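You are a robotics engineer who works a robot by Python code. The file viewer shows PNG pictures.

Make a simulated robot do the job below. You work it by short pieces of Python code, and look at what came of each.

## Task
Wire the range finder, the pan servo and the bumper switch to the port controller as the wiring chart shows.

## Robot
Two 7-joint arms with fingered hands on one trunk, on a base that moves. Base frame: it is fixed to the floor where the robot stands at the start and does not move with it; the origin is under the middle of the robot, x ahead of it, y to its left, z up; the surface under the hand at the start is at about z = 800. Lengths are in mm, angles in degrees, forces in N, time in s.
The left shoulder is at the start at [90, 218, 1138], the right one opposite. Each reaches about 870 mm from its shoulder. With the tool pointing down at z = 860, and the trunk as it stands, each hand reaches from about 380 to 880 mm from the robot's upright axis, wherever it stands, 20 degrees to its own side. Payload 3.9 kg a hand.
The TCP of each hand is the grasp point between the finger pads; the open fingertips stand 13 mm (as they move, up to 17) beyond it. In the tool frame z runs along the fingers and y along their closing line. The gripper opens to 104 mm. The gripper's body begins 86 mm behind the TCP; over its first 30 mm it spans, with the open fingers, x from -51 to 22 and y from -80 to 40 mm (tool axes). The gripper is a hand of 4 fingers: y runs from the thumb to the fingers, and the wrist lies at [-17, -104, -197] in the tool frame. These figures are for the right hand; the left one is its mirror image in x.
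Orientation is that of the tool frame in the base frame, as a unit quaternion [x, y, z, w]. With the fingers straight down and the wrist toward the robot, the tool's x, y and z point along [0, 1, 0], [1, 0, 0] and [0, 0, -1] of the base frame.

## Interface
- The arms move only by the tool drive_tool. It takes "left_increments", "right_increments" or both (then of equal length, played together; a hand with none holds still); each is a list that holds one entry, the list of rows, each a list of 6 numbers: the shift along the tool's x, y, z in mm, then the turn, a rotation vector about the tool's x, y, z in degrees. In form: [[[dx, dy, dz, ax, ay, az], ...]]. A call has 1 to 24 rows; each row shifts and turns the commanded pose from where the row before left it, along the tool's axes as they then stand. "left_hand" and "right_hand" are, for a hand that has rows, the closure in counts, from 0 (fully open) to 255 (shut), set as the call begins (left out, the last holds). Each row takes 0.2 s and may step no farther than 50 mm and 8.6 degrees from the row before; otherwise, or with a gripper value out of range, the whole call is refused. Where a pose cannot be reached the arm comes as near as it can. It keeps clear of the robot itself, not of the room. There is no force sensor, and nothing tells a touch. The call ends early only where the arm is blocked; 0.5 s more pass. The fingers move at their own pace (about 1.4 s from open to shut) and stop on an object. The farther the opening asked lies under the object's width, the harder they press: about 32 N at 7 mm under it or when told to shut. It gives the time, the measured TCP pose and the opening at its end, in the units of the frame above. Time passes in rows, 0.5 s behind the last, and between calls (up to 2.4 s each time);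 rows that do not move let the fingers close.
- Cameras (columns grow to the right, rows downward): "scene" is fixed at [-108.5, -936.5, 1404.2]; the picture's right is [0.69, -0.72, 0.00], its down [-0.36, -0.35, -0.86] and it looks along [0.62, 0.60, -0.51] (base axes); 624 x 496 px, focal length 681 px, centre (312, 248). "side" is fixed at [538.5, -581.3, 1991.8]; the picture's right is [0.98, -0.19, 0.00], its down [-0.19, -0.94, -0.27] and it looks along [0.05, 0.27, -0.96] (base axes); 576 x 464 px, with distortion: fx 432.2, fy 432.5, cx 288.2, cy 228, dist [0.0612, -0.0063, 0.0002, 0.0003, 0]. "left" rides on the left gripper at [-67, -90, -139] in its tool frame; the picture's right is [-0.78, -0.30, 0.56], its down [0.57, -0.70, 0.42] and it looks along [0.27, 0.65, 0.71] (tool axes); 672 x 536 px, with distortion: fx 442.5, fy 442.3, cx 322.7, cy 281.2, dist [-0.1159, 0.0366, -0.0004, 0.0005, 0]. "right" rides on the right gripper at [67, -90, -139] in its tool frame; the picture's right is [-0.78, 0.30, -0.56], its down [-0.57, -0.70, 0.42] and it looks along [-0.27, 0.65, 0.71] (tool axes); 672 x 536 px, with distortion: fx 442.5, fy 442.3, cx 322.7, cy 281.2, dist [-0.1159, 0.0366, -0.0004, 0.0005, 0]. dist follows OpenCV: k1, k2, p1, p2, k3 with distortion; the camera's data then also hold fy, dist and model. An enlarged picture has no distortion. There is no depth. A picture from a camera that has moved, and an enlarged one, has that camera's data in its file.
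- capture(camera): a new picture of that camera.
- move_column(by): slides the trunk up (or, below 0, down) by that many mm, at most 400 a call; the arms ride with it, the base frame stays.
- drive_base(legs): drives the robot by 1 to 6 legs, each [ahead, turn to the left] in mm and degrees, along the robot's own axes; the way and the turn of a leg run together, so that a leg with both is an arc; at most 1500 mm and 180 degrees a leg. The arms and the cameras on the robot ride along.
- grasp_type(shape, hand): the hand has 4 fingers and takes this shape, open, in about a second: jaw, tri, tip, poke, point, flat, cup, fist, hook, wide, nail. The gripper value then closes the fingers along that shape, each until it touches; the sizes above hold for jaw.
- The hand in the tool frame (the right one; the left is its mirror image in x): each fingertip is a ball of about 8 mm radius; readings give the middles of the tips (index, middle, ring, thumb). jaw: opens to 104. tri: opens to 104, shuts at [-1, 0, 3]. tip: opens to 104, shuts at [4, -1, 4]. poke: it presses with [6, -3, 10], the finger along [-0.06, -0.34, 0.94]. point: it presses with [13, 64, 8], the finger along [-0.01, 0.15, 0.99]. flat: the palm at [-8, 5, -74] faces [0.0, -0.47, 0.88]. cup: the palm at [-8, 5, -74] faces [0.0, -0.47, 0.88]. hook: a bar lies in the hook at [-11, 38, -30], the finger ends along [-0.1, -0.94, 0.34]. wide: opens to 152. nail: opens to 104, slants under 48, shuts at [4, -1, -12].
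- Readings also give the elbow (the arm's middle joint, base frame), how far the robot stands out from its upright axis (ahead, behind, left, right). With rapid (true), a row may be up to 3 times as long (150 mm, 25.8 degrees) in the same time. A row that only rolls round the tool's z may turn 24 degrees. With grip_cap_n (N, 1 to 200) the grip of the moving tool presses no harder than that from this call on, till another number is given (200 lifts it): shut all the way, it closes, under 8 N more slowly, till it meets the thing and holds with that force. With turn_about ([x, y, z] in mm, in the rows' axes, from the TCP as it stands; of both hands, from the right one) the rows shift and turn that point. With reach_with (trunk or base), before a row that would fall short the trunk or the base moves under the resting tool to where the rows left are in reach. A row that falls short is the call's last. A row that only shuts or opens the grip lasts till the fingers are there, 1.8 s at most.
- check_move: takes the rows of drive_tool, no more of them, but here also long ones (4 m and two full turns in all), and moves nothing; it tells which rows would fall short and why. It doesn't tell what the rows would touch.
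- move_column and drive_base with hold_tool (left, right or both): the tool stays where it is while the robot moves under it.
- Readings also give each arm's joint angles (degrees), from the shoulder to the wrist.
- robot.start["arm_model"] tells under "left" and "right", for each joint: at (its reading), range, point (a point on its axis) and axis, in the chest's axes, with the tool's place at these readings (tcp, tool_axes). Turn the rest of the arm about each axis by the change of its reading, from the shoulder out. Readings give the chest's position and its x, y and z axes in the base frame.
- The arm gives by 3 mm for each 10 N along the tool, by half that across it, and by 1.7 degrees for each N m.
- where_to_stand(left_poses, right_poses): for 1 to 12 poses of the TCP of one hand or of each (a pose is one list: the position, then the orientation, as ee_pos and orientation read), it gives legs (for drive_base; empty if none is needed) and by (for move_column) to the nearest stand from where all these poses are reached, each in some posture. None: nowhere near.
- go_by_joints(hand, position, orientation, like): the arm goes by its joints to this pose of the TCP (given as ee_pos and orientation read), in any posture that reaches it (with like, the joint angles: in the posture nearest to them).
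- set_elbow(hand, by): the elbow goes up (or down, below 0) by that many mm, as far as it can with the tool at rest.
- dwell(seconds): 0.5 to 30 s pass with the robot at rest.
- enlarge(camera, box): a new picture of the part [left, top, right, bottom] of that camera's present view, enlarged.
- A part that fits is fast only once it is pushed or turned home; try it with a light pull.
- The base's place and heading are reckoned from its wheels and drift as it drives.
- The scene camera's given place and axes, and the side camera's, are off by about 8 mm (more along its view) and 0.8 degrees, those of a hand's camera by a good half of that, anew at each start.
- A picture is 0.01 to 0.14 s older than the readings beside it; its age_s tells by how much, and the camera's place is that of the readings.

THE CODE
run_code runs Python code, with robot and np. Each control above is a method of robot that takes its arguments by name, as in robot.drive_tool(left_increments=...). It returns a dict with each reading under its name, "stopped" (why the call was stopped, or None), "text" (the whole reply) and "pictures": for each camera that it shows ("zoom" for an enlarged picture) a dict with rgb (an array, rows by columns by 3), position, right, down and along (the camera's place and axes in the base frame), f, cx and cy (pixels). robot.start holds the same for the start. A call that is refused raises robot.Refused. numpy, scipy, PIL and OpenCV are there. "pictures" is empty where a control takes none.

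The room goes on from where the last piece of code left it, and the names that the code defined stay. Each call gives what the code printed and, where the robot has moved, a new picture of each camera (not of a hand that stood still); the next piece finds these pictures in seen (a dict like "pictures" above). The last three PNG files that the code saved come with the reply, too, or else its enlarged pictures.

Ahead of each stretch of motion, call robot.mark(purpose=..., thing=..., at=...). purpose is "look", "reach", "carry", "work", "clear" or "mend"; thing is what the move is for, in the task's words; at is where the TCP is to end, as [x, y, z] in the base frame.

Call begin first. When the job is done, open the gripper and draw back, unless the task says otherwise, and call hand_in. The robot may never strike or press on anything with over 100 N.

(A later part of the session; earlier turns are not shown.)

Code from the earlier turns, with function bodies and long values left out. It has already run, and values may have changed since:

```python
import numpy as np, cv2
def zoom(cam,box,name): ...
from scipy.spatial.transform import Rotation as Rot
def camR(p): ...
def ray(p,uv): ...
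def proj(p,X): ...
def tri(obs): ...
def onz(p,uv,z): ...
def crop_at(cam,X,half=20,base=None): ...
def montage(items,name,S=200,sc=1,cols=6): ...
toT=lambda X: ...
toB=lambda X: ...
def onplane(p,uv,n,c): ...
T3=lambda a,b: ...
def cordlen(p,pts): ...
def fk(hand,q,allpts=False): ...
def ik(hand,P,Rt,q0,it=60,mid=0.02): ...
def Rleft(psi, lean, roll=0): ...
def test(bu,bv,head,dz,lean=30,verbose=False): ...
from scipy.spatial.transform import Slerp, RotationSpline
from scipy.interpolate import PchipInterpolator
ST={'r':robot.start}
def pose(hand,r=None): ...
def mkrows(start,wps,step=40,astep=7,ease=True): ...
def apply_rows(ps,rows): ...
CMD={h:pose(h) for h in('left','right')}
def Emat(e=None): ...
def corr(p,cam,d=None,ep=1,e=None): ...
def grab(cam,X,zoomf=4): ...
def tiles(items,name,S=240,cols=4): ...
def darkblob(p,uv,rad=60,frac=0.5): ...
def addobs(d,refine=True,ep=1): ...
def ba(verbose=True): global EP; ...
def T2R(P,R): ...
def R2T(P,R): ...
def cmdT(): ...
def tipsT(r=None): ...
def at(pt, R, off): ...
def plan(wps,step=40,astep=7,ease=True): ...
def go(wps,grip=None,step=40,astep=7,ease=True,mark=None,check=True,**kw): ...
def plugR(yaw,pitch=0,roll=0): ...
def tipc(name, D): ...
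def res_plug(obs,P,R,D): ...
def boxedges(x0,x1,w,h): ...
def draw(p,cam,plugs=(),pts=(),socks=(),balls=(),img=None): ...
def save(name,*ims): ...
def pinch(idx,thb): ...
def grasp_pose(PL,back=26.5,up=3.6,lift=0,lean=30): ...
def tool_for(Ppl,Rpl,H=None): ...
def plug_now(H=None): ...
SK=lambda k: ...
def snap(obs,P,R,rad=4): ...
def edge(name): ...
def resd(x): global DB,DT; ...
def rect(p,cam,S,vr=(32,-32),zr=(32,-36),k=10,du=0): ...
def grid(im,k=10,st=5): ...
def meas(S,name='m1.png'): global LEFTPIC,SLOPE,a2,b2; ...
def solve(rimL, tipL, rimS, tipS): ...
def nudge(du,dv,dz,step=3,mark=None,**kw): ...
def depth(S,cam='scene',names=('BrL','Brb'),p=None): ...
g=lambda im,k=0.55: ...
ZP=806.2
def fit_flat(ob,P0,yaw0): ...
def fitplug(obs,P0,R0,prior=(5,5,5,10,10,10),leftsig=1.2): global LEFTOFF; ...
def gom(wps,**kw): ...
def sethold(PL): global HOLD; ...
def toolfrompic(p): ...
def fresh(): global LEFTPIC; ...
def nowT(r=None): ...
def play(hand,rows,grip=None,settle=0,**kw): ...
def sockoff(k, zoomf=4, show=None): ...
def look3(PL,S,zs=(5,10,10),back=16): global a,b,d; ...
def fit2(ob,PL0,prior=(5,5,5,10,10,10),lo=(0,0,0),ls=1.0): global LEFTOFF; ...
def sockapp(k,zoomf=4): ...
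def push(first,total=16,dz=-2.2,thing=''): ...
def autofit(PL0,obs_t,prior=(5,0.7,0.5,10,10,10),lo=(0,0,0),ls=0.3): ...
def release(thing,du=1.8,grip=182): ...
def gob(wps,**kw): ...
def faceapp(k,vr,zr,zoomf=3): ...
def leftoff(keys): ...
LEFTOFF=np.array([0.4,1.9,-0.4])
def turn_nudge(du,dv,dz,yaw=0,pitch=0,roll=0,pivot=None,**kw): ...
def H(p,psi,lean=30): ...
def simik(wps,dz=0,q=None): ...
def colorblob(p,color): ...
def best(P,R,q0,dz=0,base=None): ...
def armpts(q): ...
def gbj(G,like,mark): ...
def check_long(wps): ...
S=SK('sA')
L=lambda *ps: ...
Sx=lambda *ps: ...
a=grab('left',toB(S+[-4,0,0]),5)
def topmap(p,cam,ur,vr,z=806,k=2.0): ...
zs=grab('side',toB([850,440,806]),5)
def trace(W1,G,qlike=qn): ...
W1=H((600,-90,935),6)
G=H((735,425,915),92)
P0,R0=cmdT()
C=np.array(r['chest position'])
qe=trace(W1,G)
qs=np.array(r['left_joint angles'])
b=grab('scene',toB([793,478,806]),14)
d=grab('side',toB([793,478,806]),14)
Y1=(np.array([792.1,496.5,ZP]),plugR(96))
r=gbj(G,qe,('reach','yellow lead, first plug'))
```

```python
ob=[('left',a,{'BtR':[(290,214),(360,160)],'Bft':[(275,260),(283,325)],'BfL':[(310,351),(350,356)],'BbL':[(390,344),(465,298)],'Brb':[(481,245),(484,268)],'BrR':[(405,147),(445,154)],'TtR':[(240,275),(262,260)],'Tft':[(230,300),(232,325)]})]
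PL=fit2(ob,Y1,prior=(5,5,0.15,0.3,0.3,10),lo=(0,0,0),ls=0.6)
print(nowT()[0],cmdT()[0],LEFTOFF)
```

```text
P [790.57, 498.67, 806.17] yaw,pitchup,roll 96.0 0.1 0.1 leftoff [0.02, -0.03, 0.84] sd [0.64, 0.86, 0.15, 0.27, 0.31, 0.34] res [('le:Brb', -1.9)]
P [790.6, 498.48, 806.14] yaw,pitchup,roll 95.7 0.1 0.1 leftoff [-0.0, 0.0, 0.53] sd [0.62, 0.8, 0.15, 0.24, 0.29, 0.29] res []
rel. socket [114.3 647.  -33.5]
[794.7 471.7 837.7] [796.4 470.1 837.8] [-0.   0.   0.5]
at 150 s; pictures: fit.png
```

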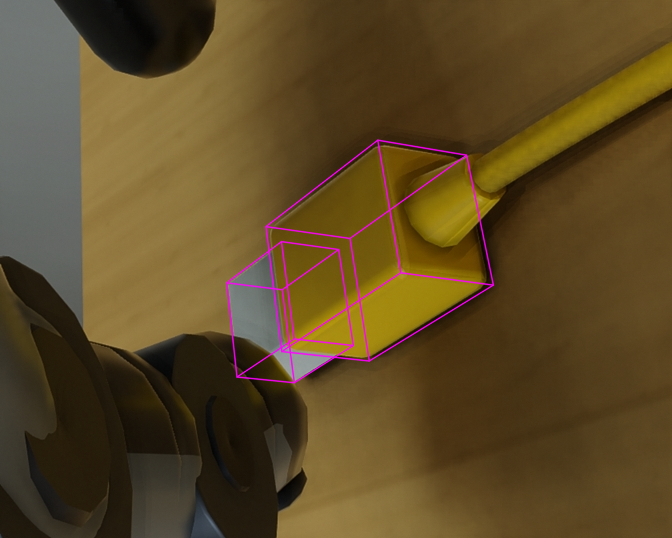

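```python
Y1=PL
gom([grasp_pose(Y1,back=27.5,up=3.6,lean=33)],step=12,mark=('reach','yellow lead, first plug'))
r=play('left',[[0]*6],grip=255,grip_cap_n=15,settle=0.5)
print(r['left_fingertips'],tipsT())
look3(Y1,S,zs=(4,14,14))
```

```text
cmd-true [ 1.7 -1.6 -0.5]
t 150.6 stopped None err [0.  2.1 2.9] [-0.   0.1 -0. ] w 30.1 q [47.7, 105.9, -100.6, 89.8, 29.1, -44.7, 89.5]
   cam-derived minus cmd (T) [-1.4  0.9  2.7] [-0.01, 0.05, 0.09]
n 2 tips tool [-9.0, 22.2, 4.2] [1.3, -23.4, 3.4] | T index [818.5 472.1 812. ] thumb [772.  467.  810.5] mid [795.3 469.6 811.2]
t 152.3 stopped None err [0.2 0.8 1.8] [ 0.   0.1 -0. ] w 11.9 q [47.6, 105.8, -100.7, 89.7, 28.9, -44.7, 89.8]
   cam-derived minus cmd (T) [-0.5  0.9  1.9] [0.03, 0.21, 0.09]
[[-8.0, 9.5, 4.2], [10.9, -3.2, -55.2], [29.9, -6.3, -62.9], [2.4, -15.0, 2.7]] [[807.1 469.3 809.6]
 [789.9 448.  867.1]
 [781.  457.9 883. ]
 [780.6 469.8 812.3]]
at 153 s; pictures: scene, left, side, m1.png
```

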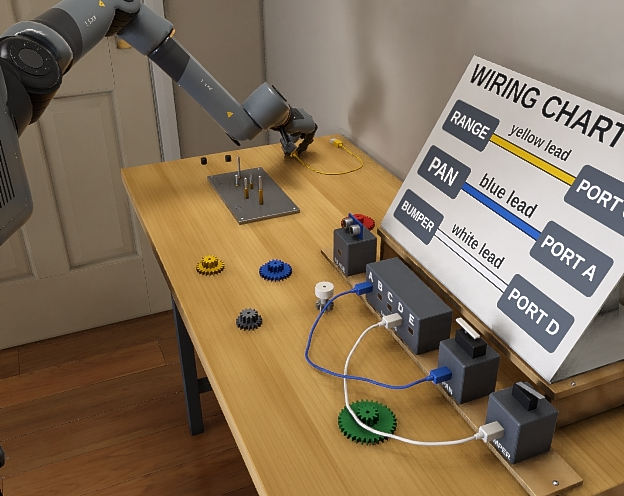

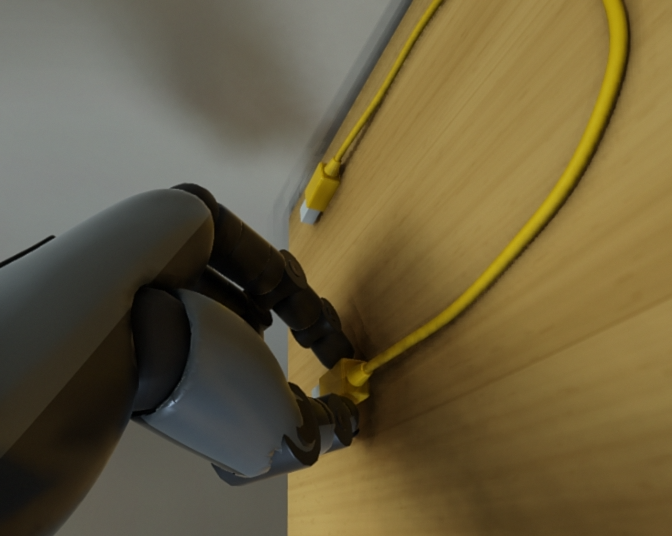

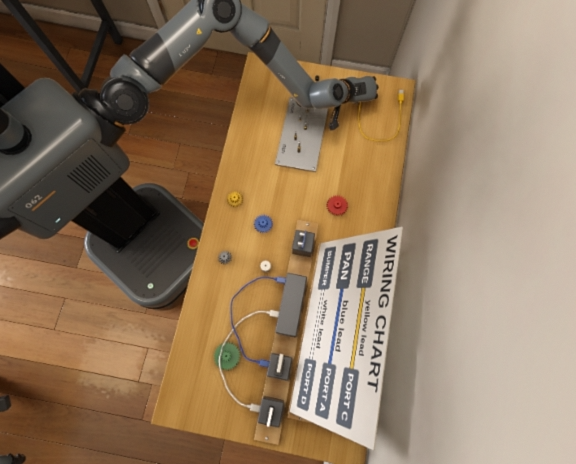

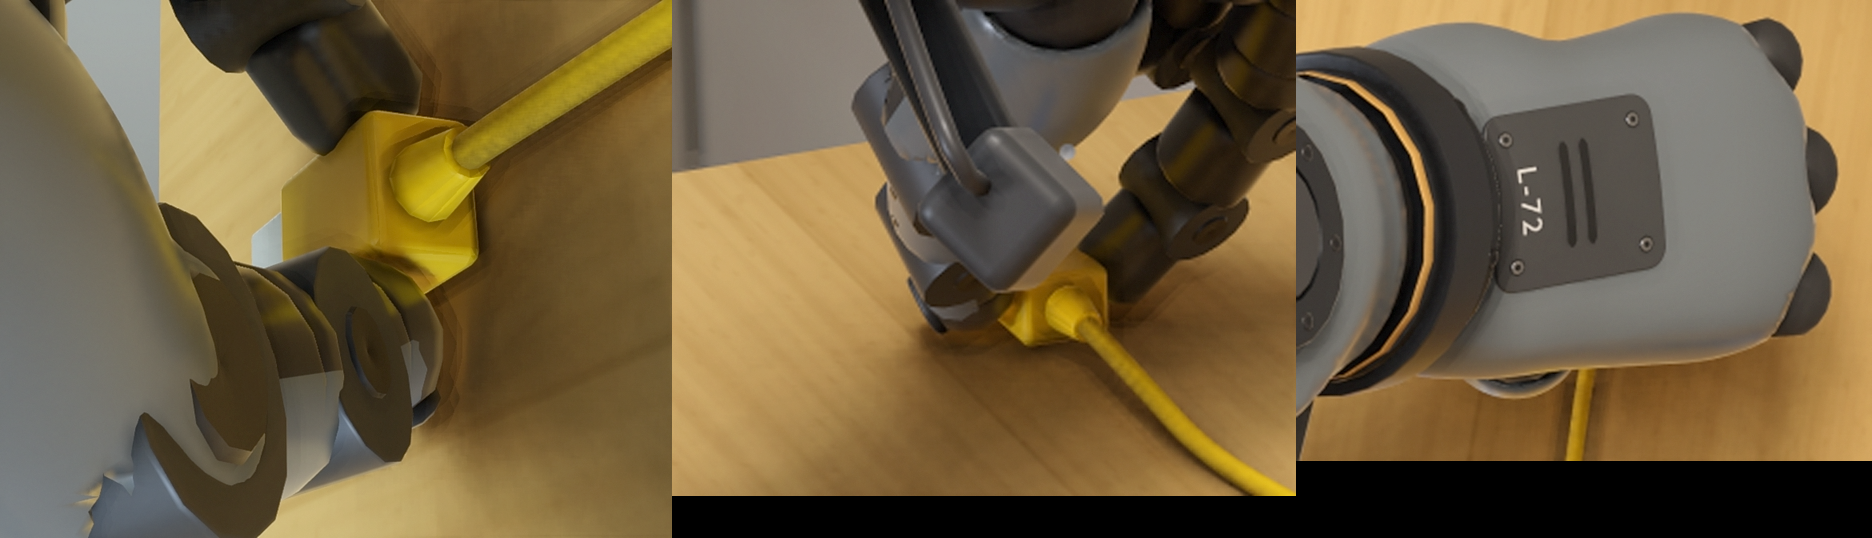

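```python
ob=[('left',a,{'BtR':[(295,178),(352,125)],'Bft':[(282,200),(283,245)],'BbL':[(440,285),(465,269)],'Brb':[(475,215),(477,245)],'BrR':[(385,111),(440,117)],'TtR':[(260,226),(274,215)],'Tft':[(252,242),(252,255)]})]
PL=fit2(ob,Y1,prior=(5,5,0.4,3,3,10),lo=(0,0,0),ls=0.6); sethold(PL)
LN=33
WP=[H((800,462,900),95,LN),H((815,440,1080),90,LN),H((795,400,1230),80,LN),H((740,250,1258),58,LN),H((670,90,1258),40,LN),H((590,-80,1255),28,LN),H((530,-240,1240),24,LN),H((505,-330,1215),22,LN)]
simik(WP); check_long(WP)
```

```text
P [794.13, 497.81, 806.17] yaw,pitchup,roll 90.0 -0.1 1.3 leftoff [-0.04, 0.01, -0.07] sd [0.68, 1.06, 0.35, 0.38, 1.04, 0.34] res [('le:BtR', -3.8), ('le:BrR', 1.7)]
P [794.04, 498.19, 806.18] yaw,pitchup,roll 90.6 0.2 1.1 leftoff [0.0, -0.01, -0.02] sd [0.67, 1.0, 0.35, 0.39, 0.94, 0.33] res [('le:BtR', -1.7)]
rel. socket [117.8 646.7 -33.5]
hold [17.2  4.7 23.2] [-165.1  -27.5  -49. ]
[801. 462. 905.] [ 33. 115. -75.  97.  40. -48.  76.] 0.0 32 elbow [ 389.  377. 1224.]
[ 816.  440. 1085.] [ 48. 124. -65.  97.  60. -57.  45.] 0.0 23 elbow [ 354.  378. 1259.]
[ 796.  400. 1235.] [ 65. 124. -54.  94.  69. -72.  20.] 0.0 23 elbow [ 347.  383. 1256.]
[ 741.  250. 1263.] [ 81. 126. -54. 115.  78. -77.  15.] 0.0 21 elbow [ 332.  392. 1249.]
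[ 671.   89. 1263.] [ 77. 118. -37. 129.  85. -80.  22.] 0.0 15 elbow [ 364.  378. 1252.]
[ 591.  -81. 1260.] [112.  91. -65. 132.  81. -90.  37.] 0.0 12 elbow [ 457.  292. 1279.]
[ 531. -241. 1245.] [127.  62. -81. 119.  78. -88.  52.] 0.0 25 elbow [ 469.  154. 1341.]
[ 506. -331. 1220.] [127.  45. -84. 107.  75. -86.  56.] 0.0 29 elbow [ 459.   69. 1343.]
every row is in reach
left fingertips at the last pose, as now bent (base frame): [[334.0, -515.0, 1214.0], [316.0, -495.0, 1271.0], [326.0, -488.0, 1287.0], [338.0, -489.0, 1216.0]]
at 153 s; pictures: scene, side, fit.png
```

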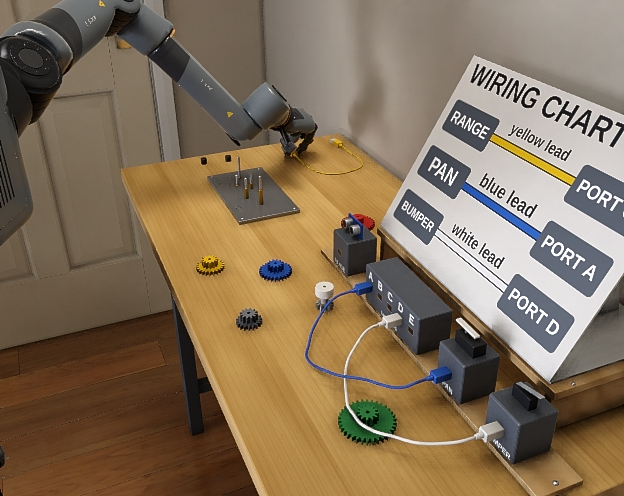

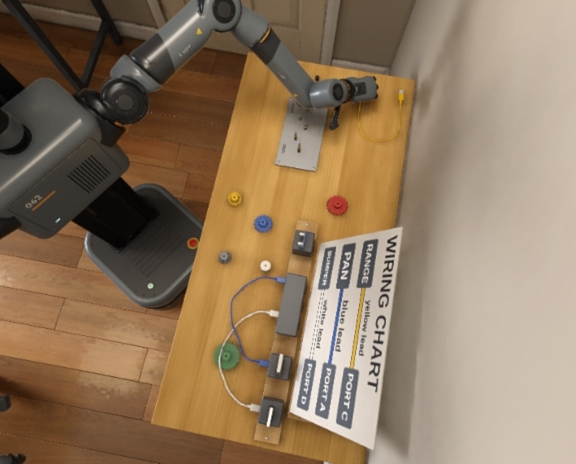

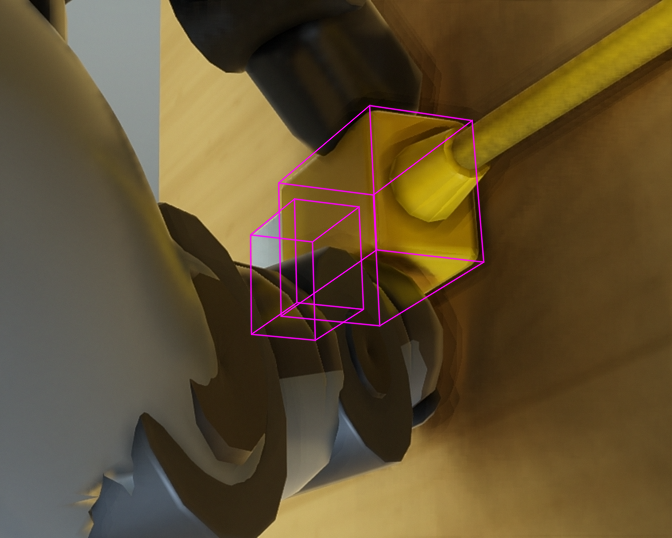

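```python
go(WP[:4],step=38,mark=('carry','yellow lead to the range finder'))
P,R=nowT(); c=toB(P+[-20,-40,-345])
b=grab('scene',c,5); d=grab('side',c,5); save('m1.png',b['rgb'],d['rgb'])
```

```text
t 156.6 stopped None err [ 2.3 -0.3  0.3] [-0.1 -0.1  0.3] w 11.0 q [83.5, 125.3, -56.3, 114.9, 76.5, -77.3, 15.8]
   cam-derived minus cmd (T) [ 1.4 -0.5  1.5] [0.01, -0.12, 0.29]
n 17 tips tool [-8.0, 9.5, 4.2] [1.7, -13.9, 2.3] | T index [ 750.7  240.9 1258.1] thumb [ 730.7  256.4 1260.8] mid [ 740.7  248.7 1259.5]
at 157 s; pictures: scene, left, side, m1.png
```

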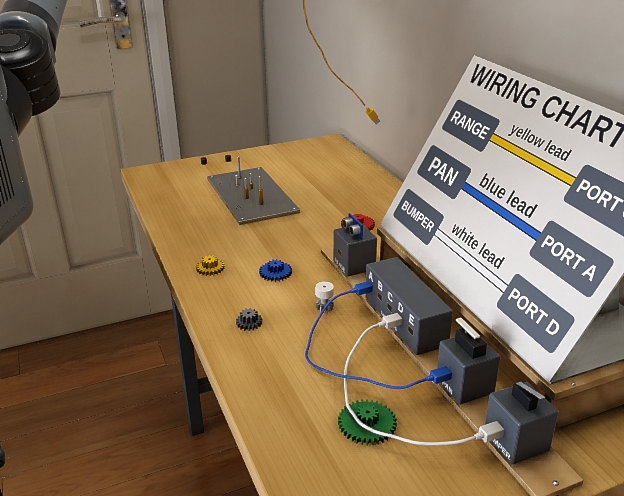

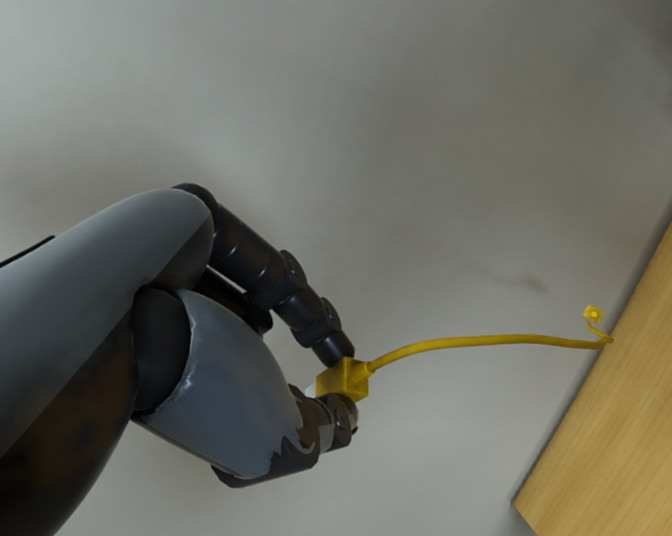

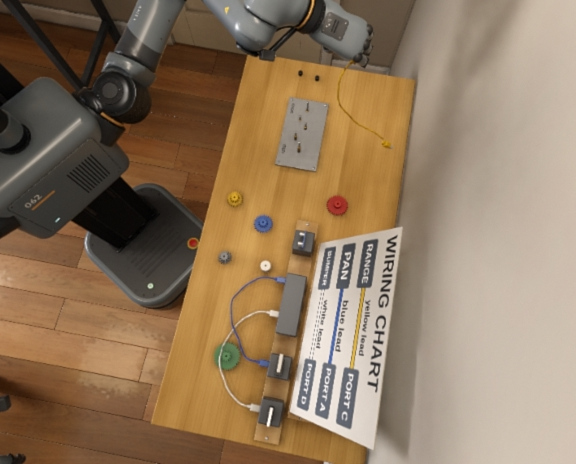

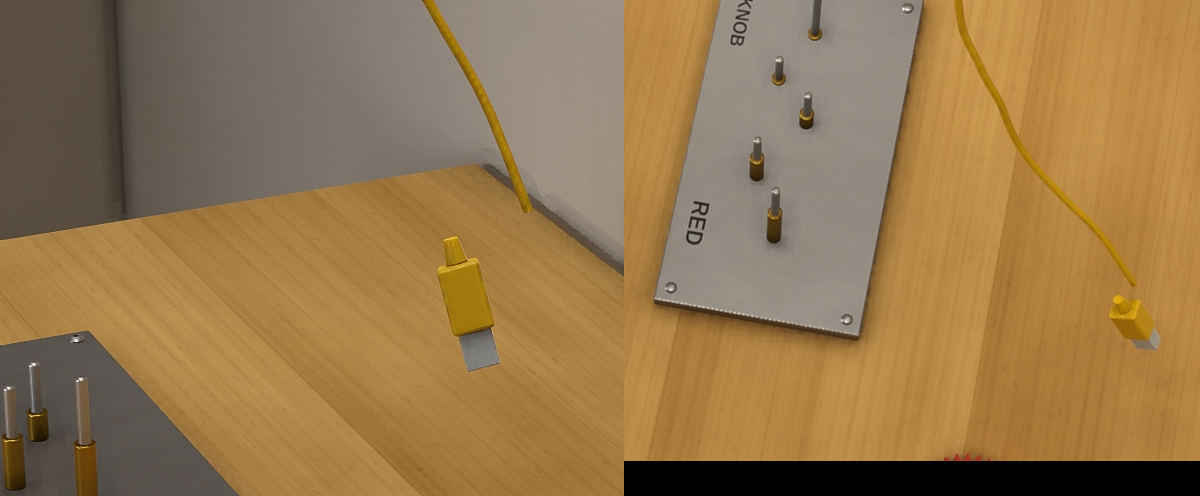

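```python
def findfree(zs=4,c=None):
    P,R=nowT(); c=toB(P+[-25,-35,-350]) if c is None else toB(c)
    b=grab('scene',c,zs); d=grab('side',c,zs); return b,d
r=robot.dwell(seconds=1.0); ST['r']=r; print(r['t']); fresh()
b,d=findfree(); save('m1.png',b['rgb'],d['rgb'])
```

```text
160.6
at 161 s; pictures: scene, side, m1.png
```

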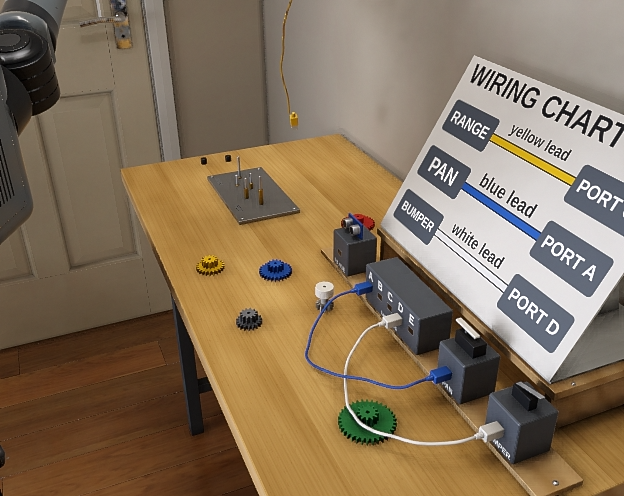

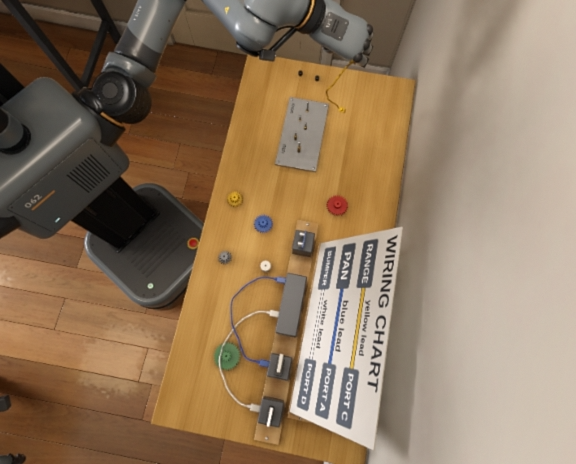

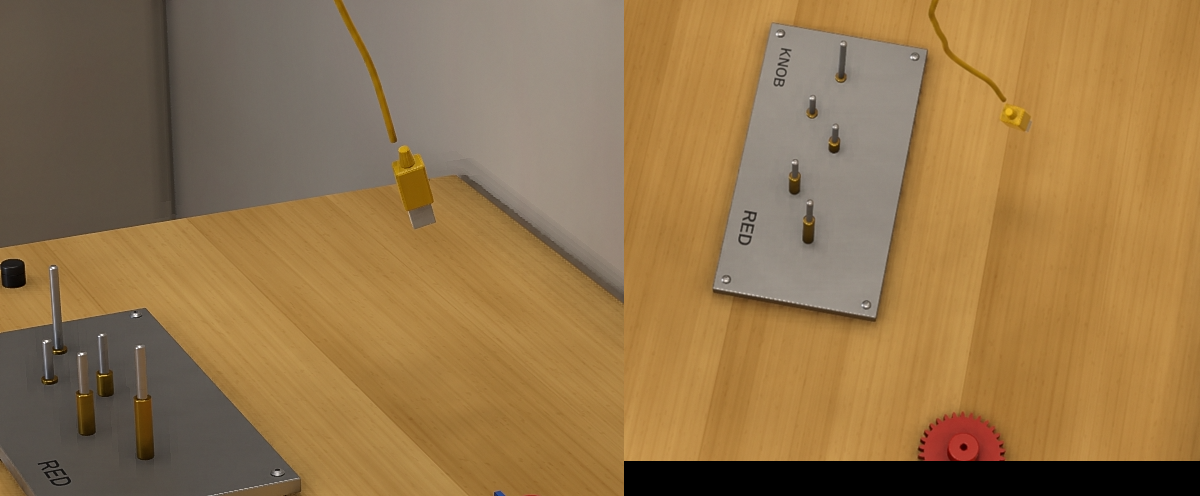

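```python
print(T3((corr(b,'scene'),(424,225)),(corr(d,'side'),(404,127))), nowT()[0], plug_now()[0])
b,d=findfree(); save('m1.png',b['rgb'],d['rgb'])
```

```text
(array([798.7, 312.8, 884. ]), [19.7, 19.7]) [ 742.4  248.9 1264.2] [ 758.   271.6 1254.5]
at 164 s; pictures: m1.png
```

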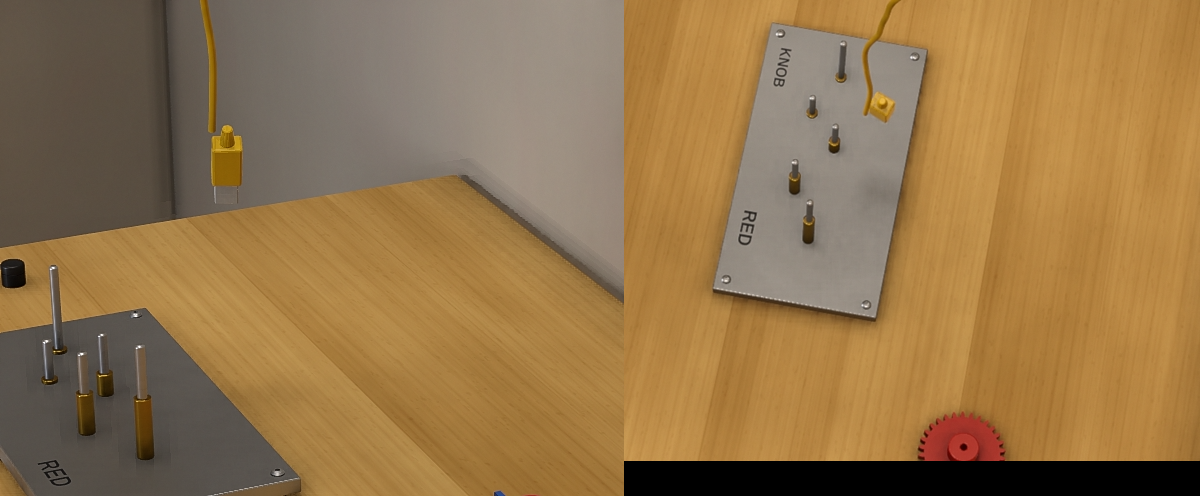

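```python
pts=np.array([toT(onz(corr(zs,'side'),uv,803)) for uv in [(208,203),(203,270),(205,335),(225,380),(265,400),(305,405),(360,395),(390,365),(400,310),(403,218)]])
print('cord length',np.linalg.norm(np.diff(pts,axis=0),axis=1).sum())
def smooth(wps,n,nr=(6,6),step=40,astep=7):
    pts=[CMD['left']]+[T2R(P,R) for P,R in wps]; s=[0]
    for (p0,R0),(p1,R1) in zip(pts,pts[1:]):
        s.append(s[-1]+max(np.linalg.norm(p1-p0)/step,np.degrees(Rot.from_matrix(R0.T@R1).magnitude())/astep,1e-3))
    s=np.array(s); fp=PchipInterpolator(s,np.array([p for p,_ in pts])); fr=Slerp(s,Rot.from_matrix(np.array([R for _,R in pts])))
    i=np.arange(n)+0.5; w=np.minimum(1,np.minimum(i/nr[0],(n-i)/nr[1])); t=np.clip(np.r_[0,np.cumsum(w)]/w.sum()*s[-1],0,s[-1]); P=fp(t); R=fr(t).as_matrix()
    rows=[[float(x) for x in np.r_[R[i].T@(P[i+1]-P[i]),np.degrees(Rot.from_matrix(R[i].T@R[i+1]).as_rotvec())]] for i in range(n)]
    a_=np.array(rows); print('max step',np.linalg.norm(a_[:,:3],axis=1).max().round(1),np.linalg.norm(a_[:,3:],axis=1).max().round(1)); return rows
def gos(wps,n,mark,nr=(6,6),**kw):
    rows=smooth(wps,n,nr); t=robot.check_move(left_increments=[rows])['text']
    if not t.startswith('every row is in reach'): print(t); raise RuntimeError('not in reach')
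    robot.mark(purpose=mark[0],thing=mark[1],at=[float(x) for x in T2R(*wps[-1])[0].round()]); return play('left',rows,**kw)
WP2=[H((660,90,1258),45,LN),H((590,-80,1252),36,LN),H((540,-230,1225),31,LN),H((514,-325,1195),28,LN)]
gos(WP2,24,('carry','yellow lead to the range finder'))
b,d=findfree(5,(475,-345,850)); save('m1.png',b['rgb'],d['rgb'])
```

```text
cord length 338.0890575717492
max step 35.0 2.5
t 171.4 stopped None err [-0.7 -0.5 -0.8] [-0.1  0.3  0.2] w 11.2 q [112.4, 39.3, -71.6, 105.3, 63.3, -100.5, 56.8]
   cam-derived minus cmd (T) [-1.1 -0.9  1.4] [-0.24, 0.16, 0.12]
at 172 s; pictures: scene, left, side, m1.png
```

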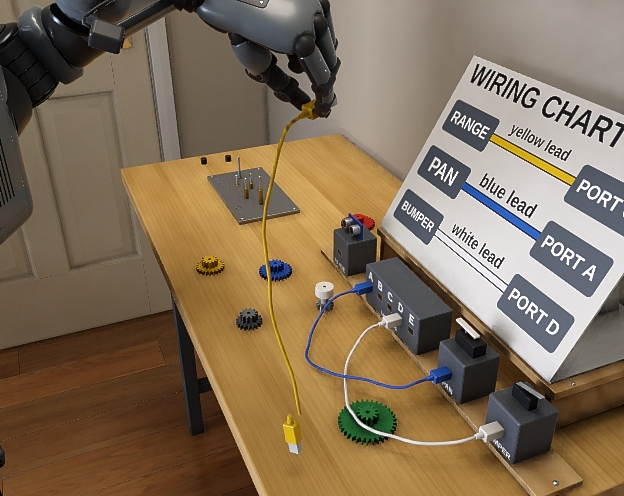

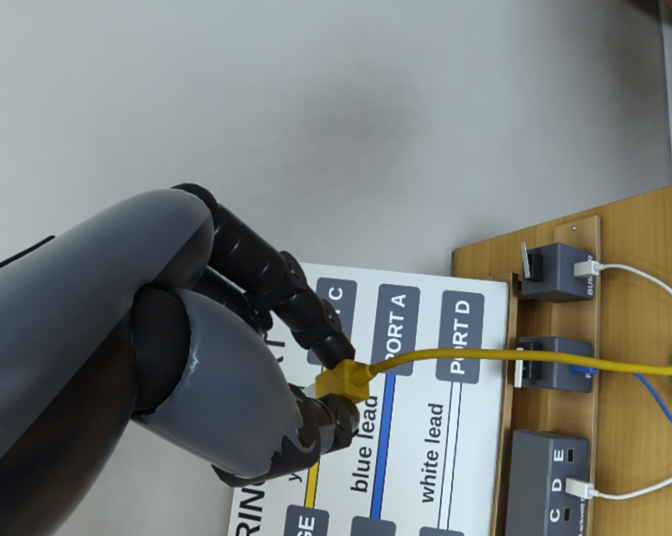

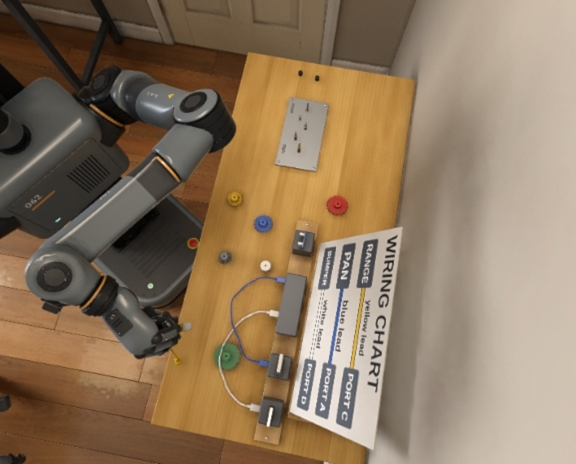

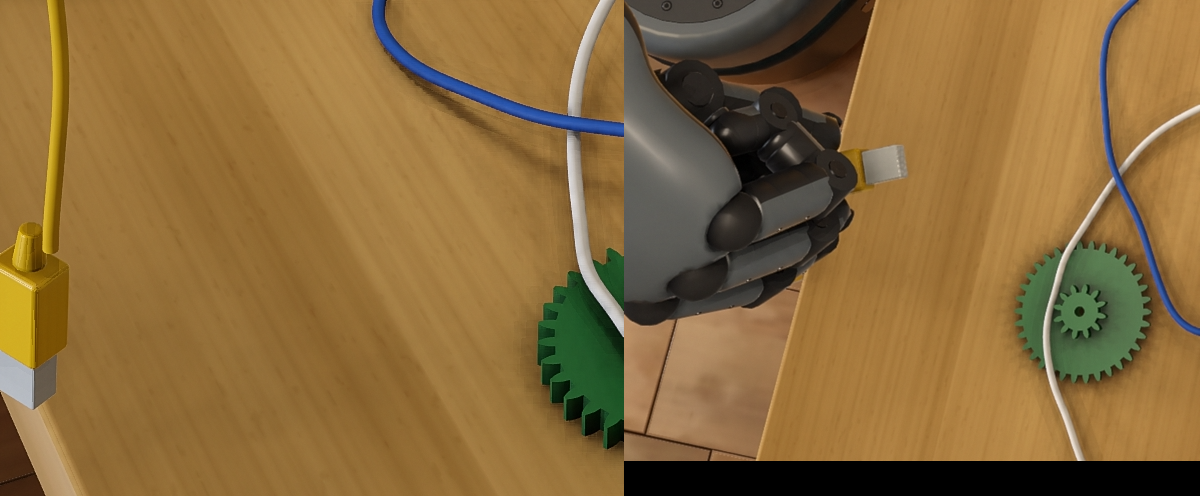

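```python
fresh(); b,d=findfree(4,(470,-355,850)); save('m1.png',g(b['rgb'],0.8),d['rgb'])
```

```text
at 175 s; pictures: m1.png
```

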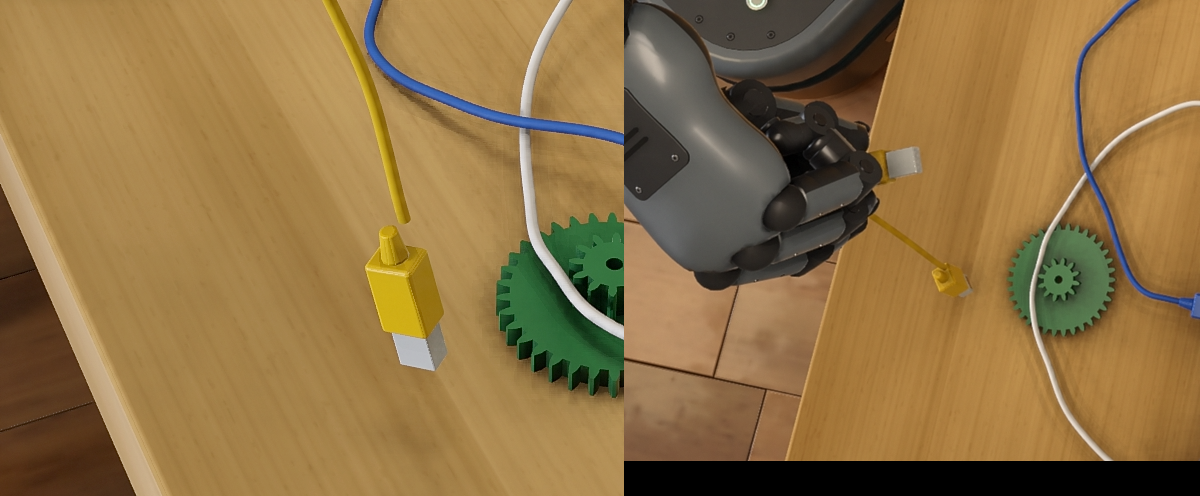

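```python
print(T3((corr(b,'scene'),(422,362)),(corr(d,'side'),(342,291))), nowT()[0], ST['r']['chest position'])
WP3=[H((508,-322,1160),34,LN),H((526,-292,1135),36,LN),H((548,-255,1105),34,LN)]
WP4=[H((575,-190,1050),26,LN),H((605,-115,975),15,LN),H((622,-60,900),7,LN),H((628,-42,860),5,LN)]
simik(WP3+WP4); check_long(WP3+WP4)
b,d=findfree(4,(470,-355,850)); save('m1.png',g(b['rgb'],0.8),d['rgb'])
```

```text
(array([ 498.9, -380.7,  816.1]), [6.5, 6.5]) [ 513.7 -326.4 1201.1] [59.0, -29.7, 1122.5]
[ 509. -323. 1165.] [129.  40. -93. 108.  76. -90.  70.] 0.0 25 elbow [ 448.   47. 1347.]
[ 527. -293. 1140.] [127.  45. -95. 114.  73. -90.  73.] 0.0 25 elbow [ 463.   70. 1340.]
[ 549. -256. 1110.] [121.  54. -95. 123.  66. -89.  73.] 0.0 21 elbow [ 489.  111. 1316.]
[ 576. -191. 1055.] [100.  70. -87. 138.  47. -85.  65.] 0.0 6 elbow [ 520.  199. 1241.]
[ 605. -116.  980.] [ 63.  89. -72. 144.  27. -65.  51.] 18.7 0 elbow [ 484.  313. 1170.]
[622. -61. 905.] [ 36. 100. -64. 142.   7. -41.  53.] 0.0 2 elbow [ 436.  363. 1171.]
[628. -43. 865.] [ 25.  99. -60. 137.  -5. -34.  57.] 0.0 7 elbow [ 429.  370. 1157.]
every row is in reach
left fingertips at the last pose, as now bent (base frame): [[556.0, -297.0, 859.0], [543.0, -273.0, 918.0], [556.0, -270.0, 933.0], [567.0, -272.0, 861.0]]
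at 178 s; pictures: scene, side, m1.png
```

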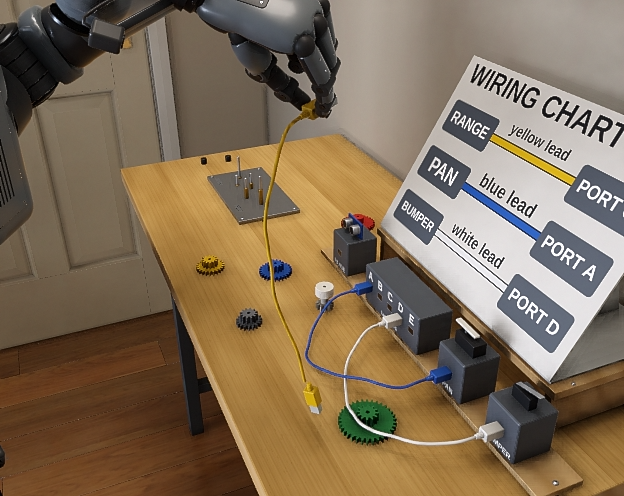

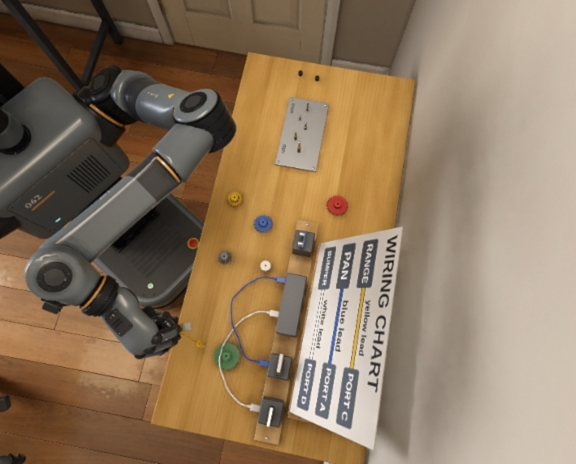

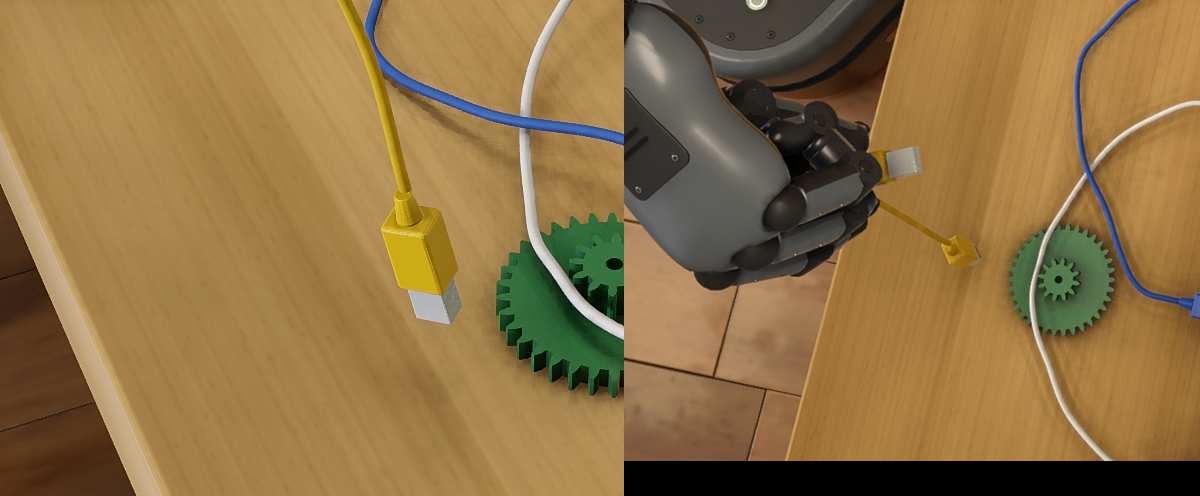

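```python
print(T3((corr(b,'scene'),(438,315)),(corr(d,'side'),(351,258))))
WP3=[H((488,-308,1168),42,LN),H((520,-278,1152),42,LN),H((552,-238,1112),36,LN)]
WP4=[H((572,-185,1050),22,LN),H((590,-115,965),10,LN),H((608,-60,895),5,LN),H((628,-42,860),5,LN)]
simik(WP3+WP4); check_long(WP3+WP4)
for W_ in WP4: print(best(*W_,[90,90,-110,135,20,-50,60]))
```

```text
(array([ 505.3, -362.6,  817.4]), [0.3, 0.3])
[ 489. -309. 1173.] [136.  37. -95. 106.  84. -94.  76.] 0.0 21 elbow [ 422.   39. 1368.]
[ 521. -279. 1157.] [132.  44. -96. 113.  80. -93.  76.] 0.0 22 elbow [ 446.   70. 1357.]
[ 553. -239. 1117.] [122.  56. -95. 125.  67. -90.  73.] 0.0 19 elbow [ 487.  124. 1320.]
[ 573. -186. 1055.] [ 96.  73. -84. 140.  46. -82.  61.] 0.0 4 elbow [ 519.  216. 1230.]
[ 590. -116.  970.] [ 58.  92. -70. 144.  24. -60.  49.] 39.8 0 elbow [ 475.  325. 1168.]
[608. -61. 900.] [ 33. 101. -62. 144.   4. -39.  54.] 0.0 0 elbow [ 432.  366. 1172.]
[628. -43. 865.] [ 23.  99. -58. 137.  -4. -34.  57.] 0.0 7 elbow [ 429.  371. 1156.]
every row is in reach
left fingertips at the last pose, as now bent (base frame): [[556.0, -297.0, 859.0], [543.0, -273.0, 918.0], [556.0, -270.0, 933.0], [567.0, -272.0, 862.0]]
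(array([  53.,   46.,  -43.,  135.,   24., -106.,   34.]), 9, 0.0)
(array([ 131.,   87., -149.,  146.,   14.,  -47.,   73.]), -2, 0.0)
(array([ 108.,  101., -144.,  141.,  -10.,  -36.,   70.]), 3, 0.0)
(array([  97.,  100., -137.,  134.,  -20.,  -32.,   78.]), 10, 0.0)
at 180 s; pictures: scene, side
```

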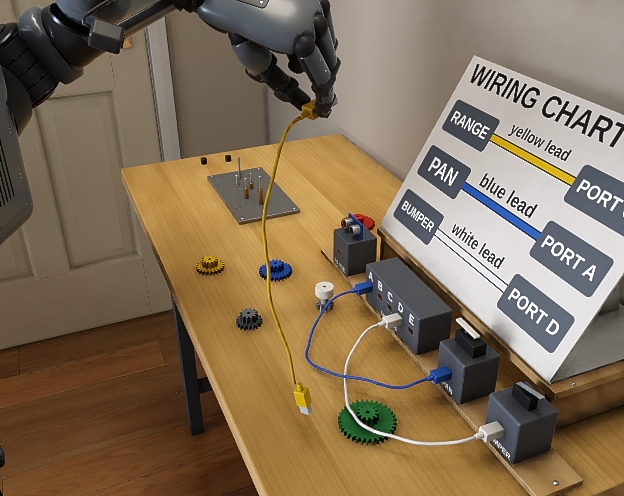

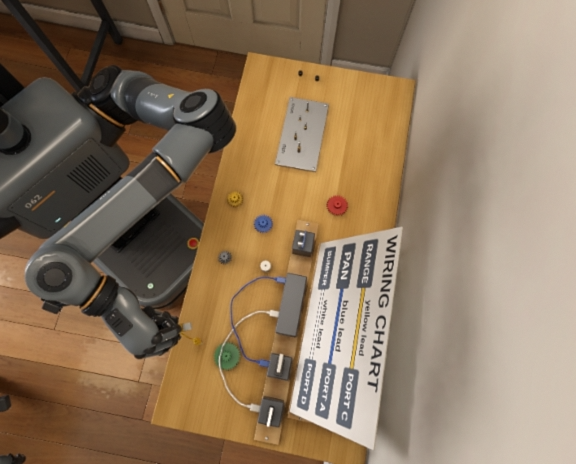

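```python
WP3=[H((490,-310,1184),40,LN),H((503,-297,1170),41,LN),H((535,-268,1153),40,LN),H((568,-232,1108),32,LN),H((585,-200,1062),22,LN)]
gos(WP3,16,('carry','yellow lead to the range finder'),nr=(3,3))
b,d=findfree(4,(485,-335,820)); save('m1.png',g(b['rgb'],0.8),d['rgb'])
```

```text
max step 21.6 3.5
t 186.4 stopped None err [-1.4 -0.9  0.9] [ 0.4 -0.  -0.1] w 10.9 q [103.9, 71.5, -90.2, 135.7, 49.4, -78.2, 61.0]
   cam-derived minus cmd (T) [-1.  -0.1  1. ] [0.27, 0.25, -0.01]
at 187 s; pictures: scene, left, side, m1.png
```

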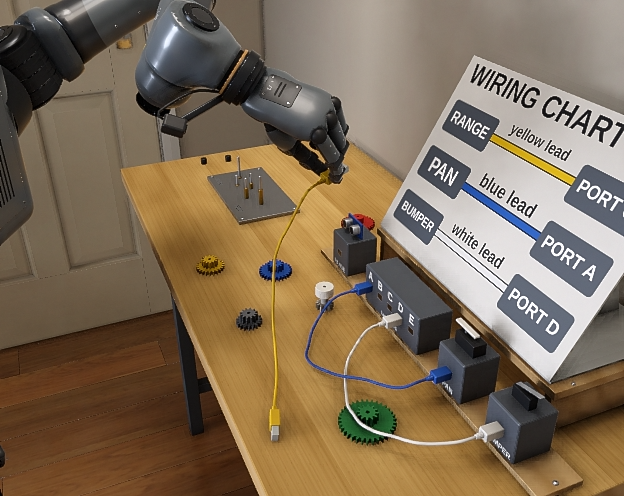

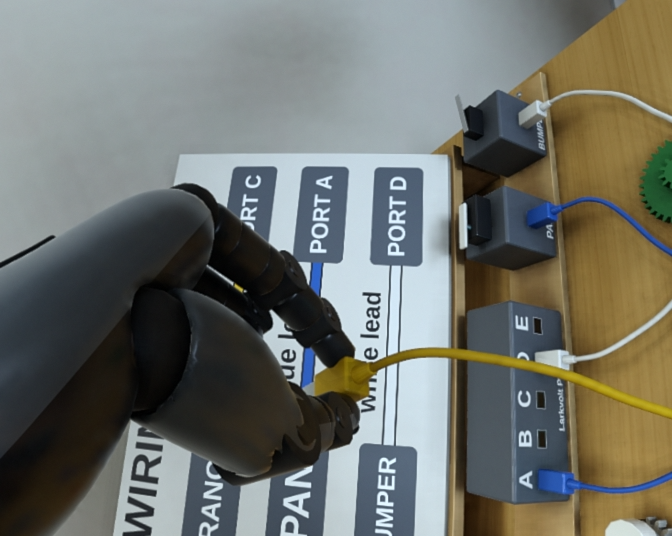

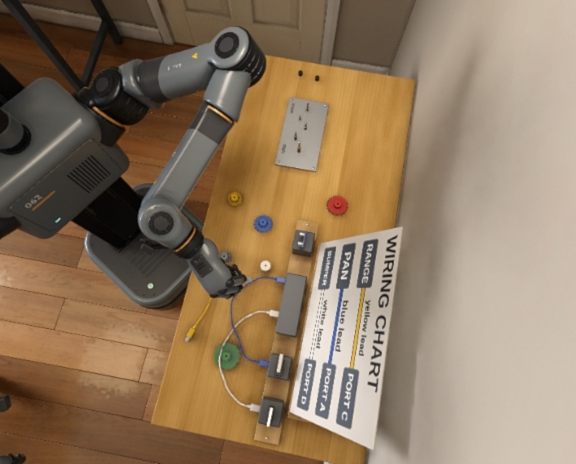

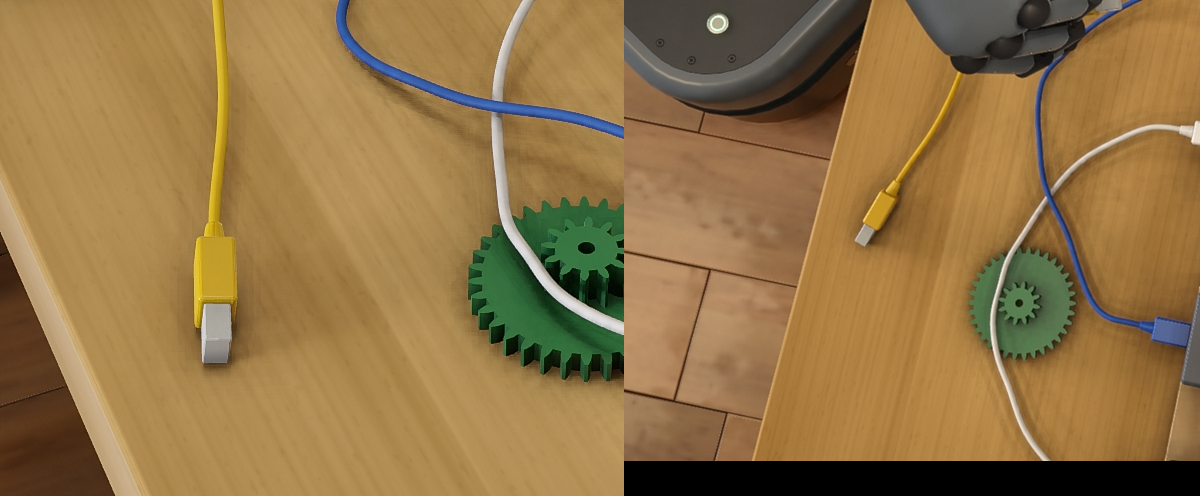

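```python
fresh(); b=grab('scene',toB([444,-335,808]),12); d=grab('side',toB([444,-335,808]),14); save('m1.png',g(b['rgb'],0.8),d['rgb'])
```

```text
at 187 s; pictures: m1.png
```

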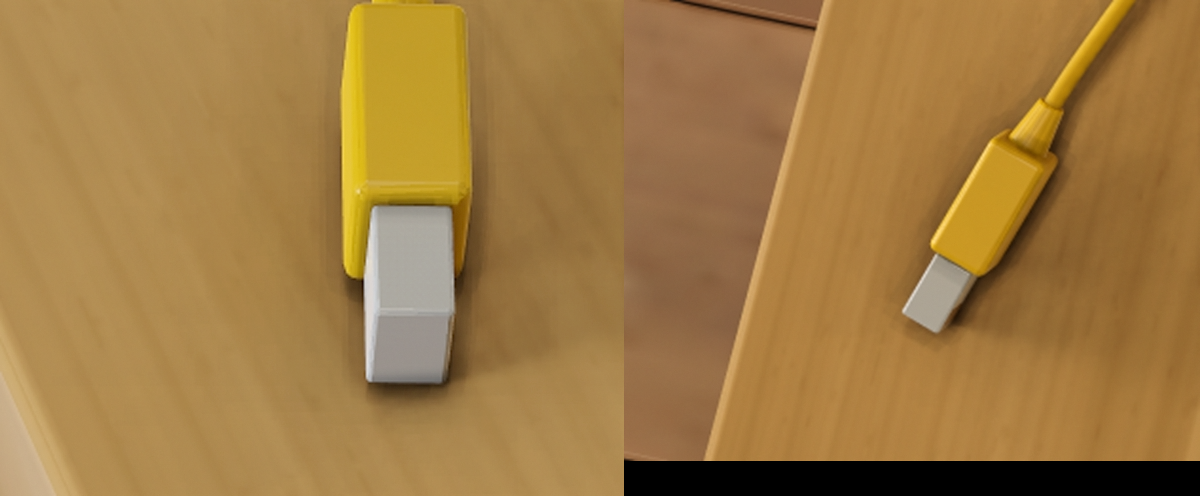

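```python
WP=[H((622,-210,1062),33,LN),H((660,-205,1040),38,LN),H((662,-180,985),28,LN)]
gos(WP,10,('carry','yellow lead to the range finder'),nr=(2,2))
b=grab('scene',toB([455,-330,808]),7); d=grab('side',toB([455,-330,808]),8); save('m1.png',g(b['rgb'],0.8),d['rgb'])
```

```text
max step 22.3 3.7
t 189.0 stopped None err [ 0.8  0.7 -1.6] [ 0.2  0.1 -0.1] w 10.6 q [95.8, 71.7, -99.4, 127.3, 36.1, -71.0, 65.1]
   cam-derived minus cmd (T) [ 0.3  0.5 -1. ] [0.04, 0.18, -0.05]
at 189 s; pictures: scene, left, side, m1.png
```

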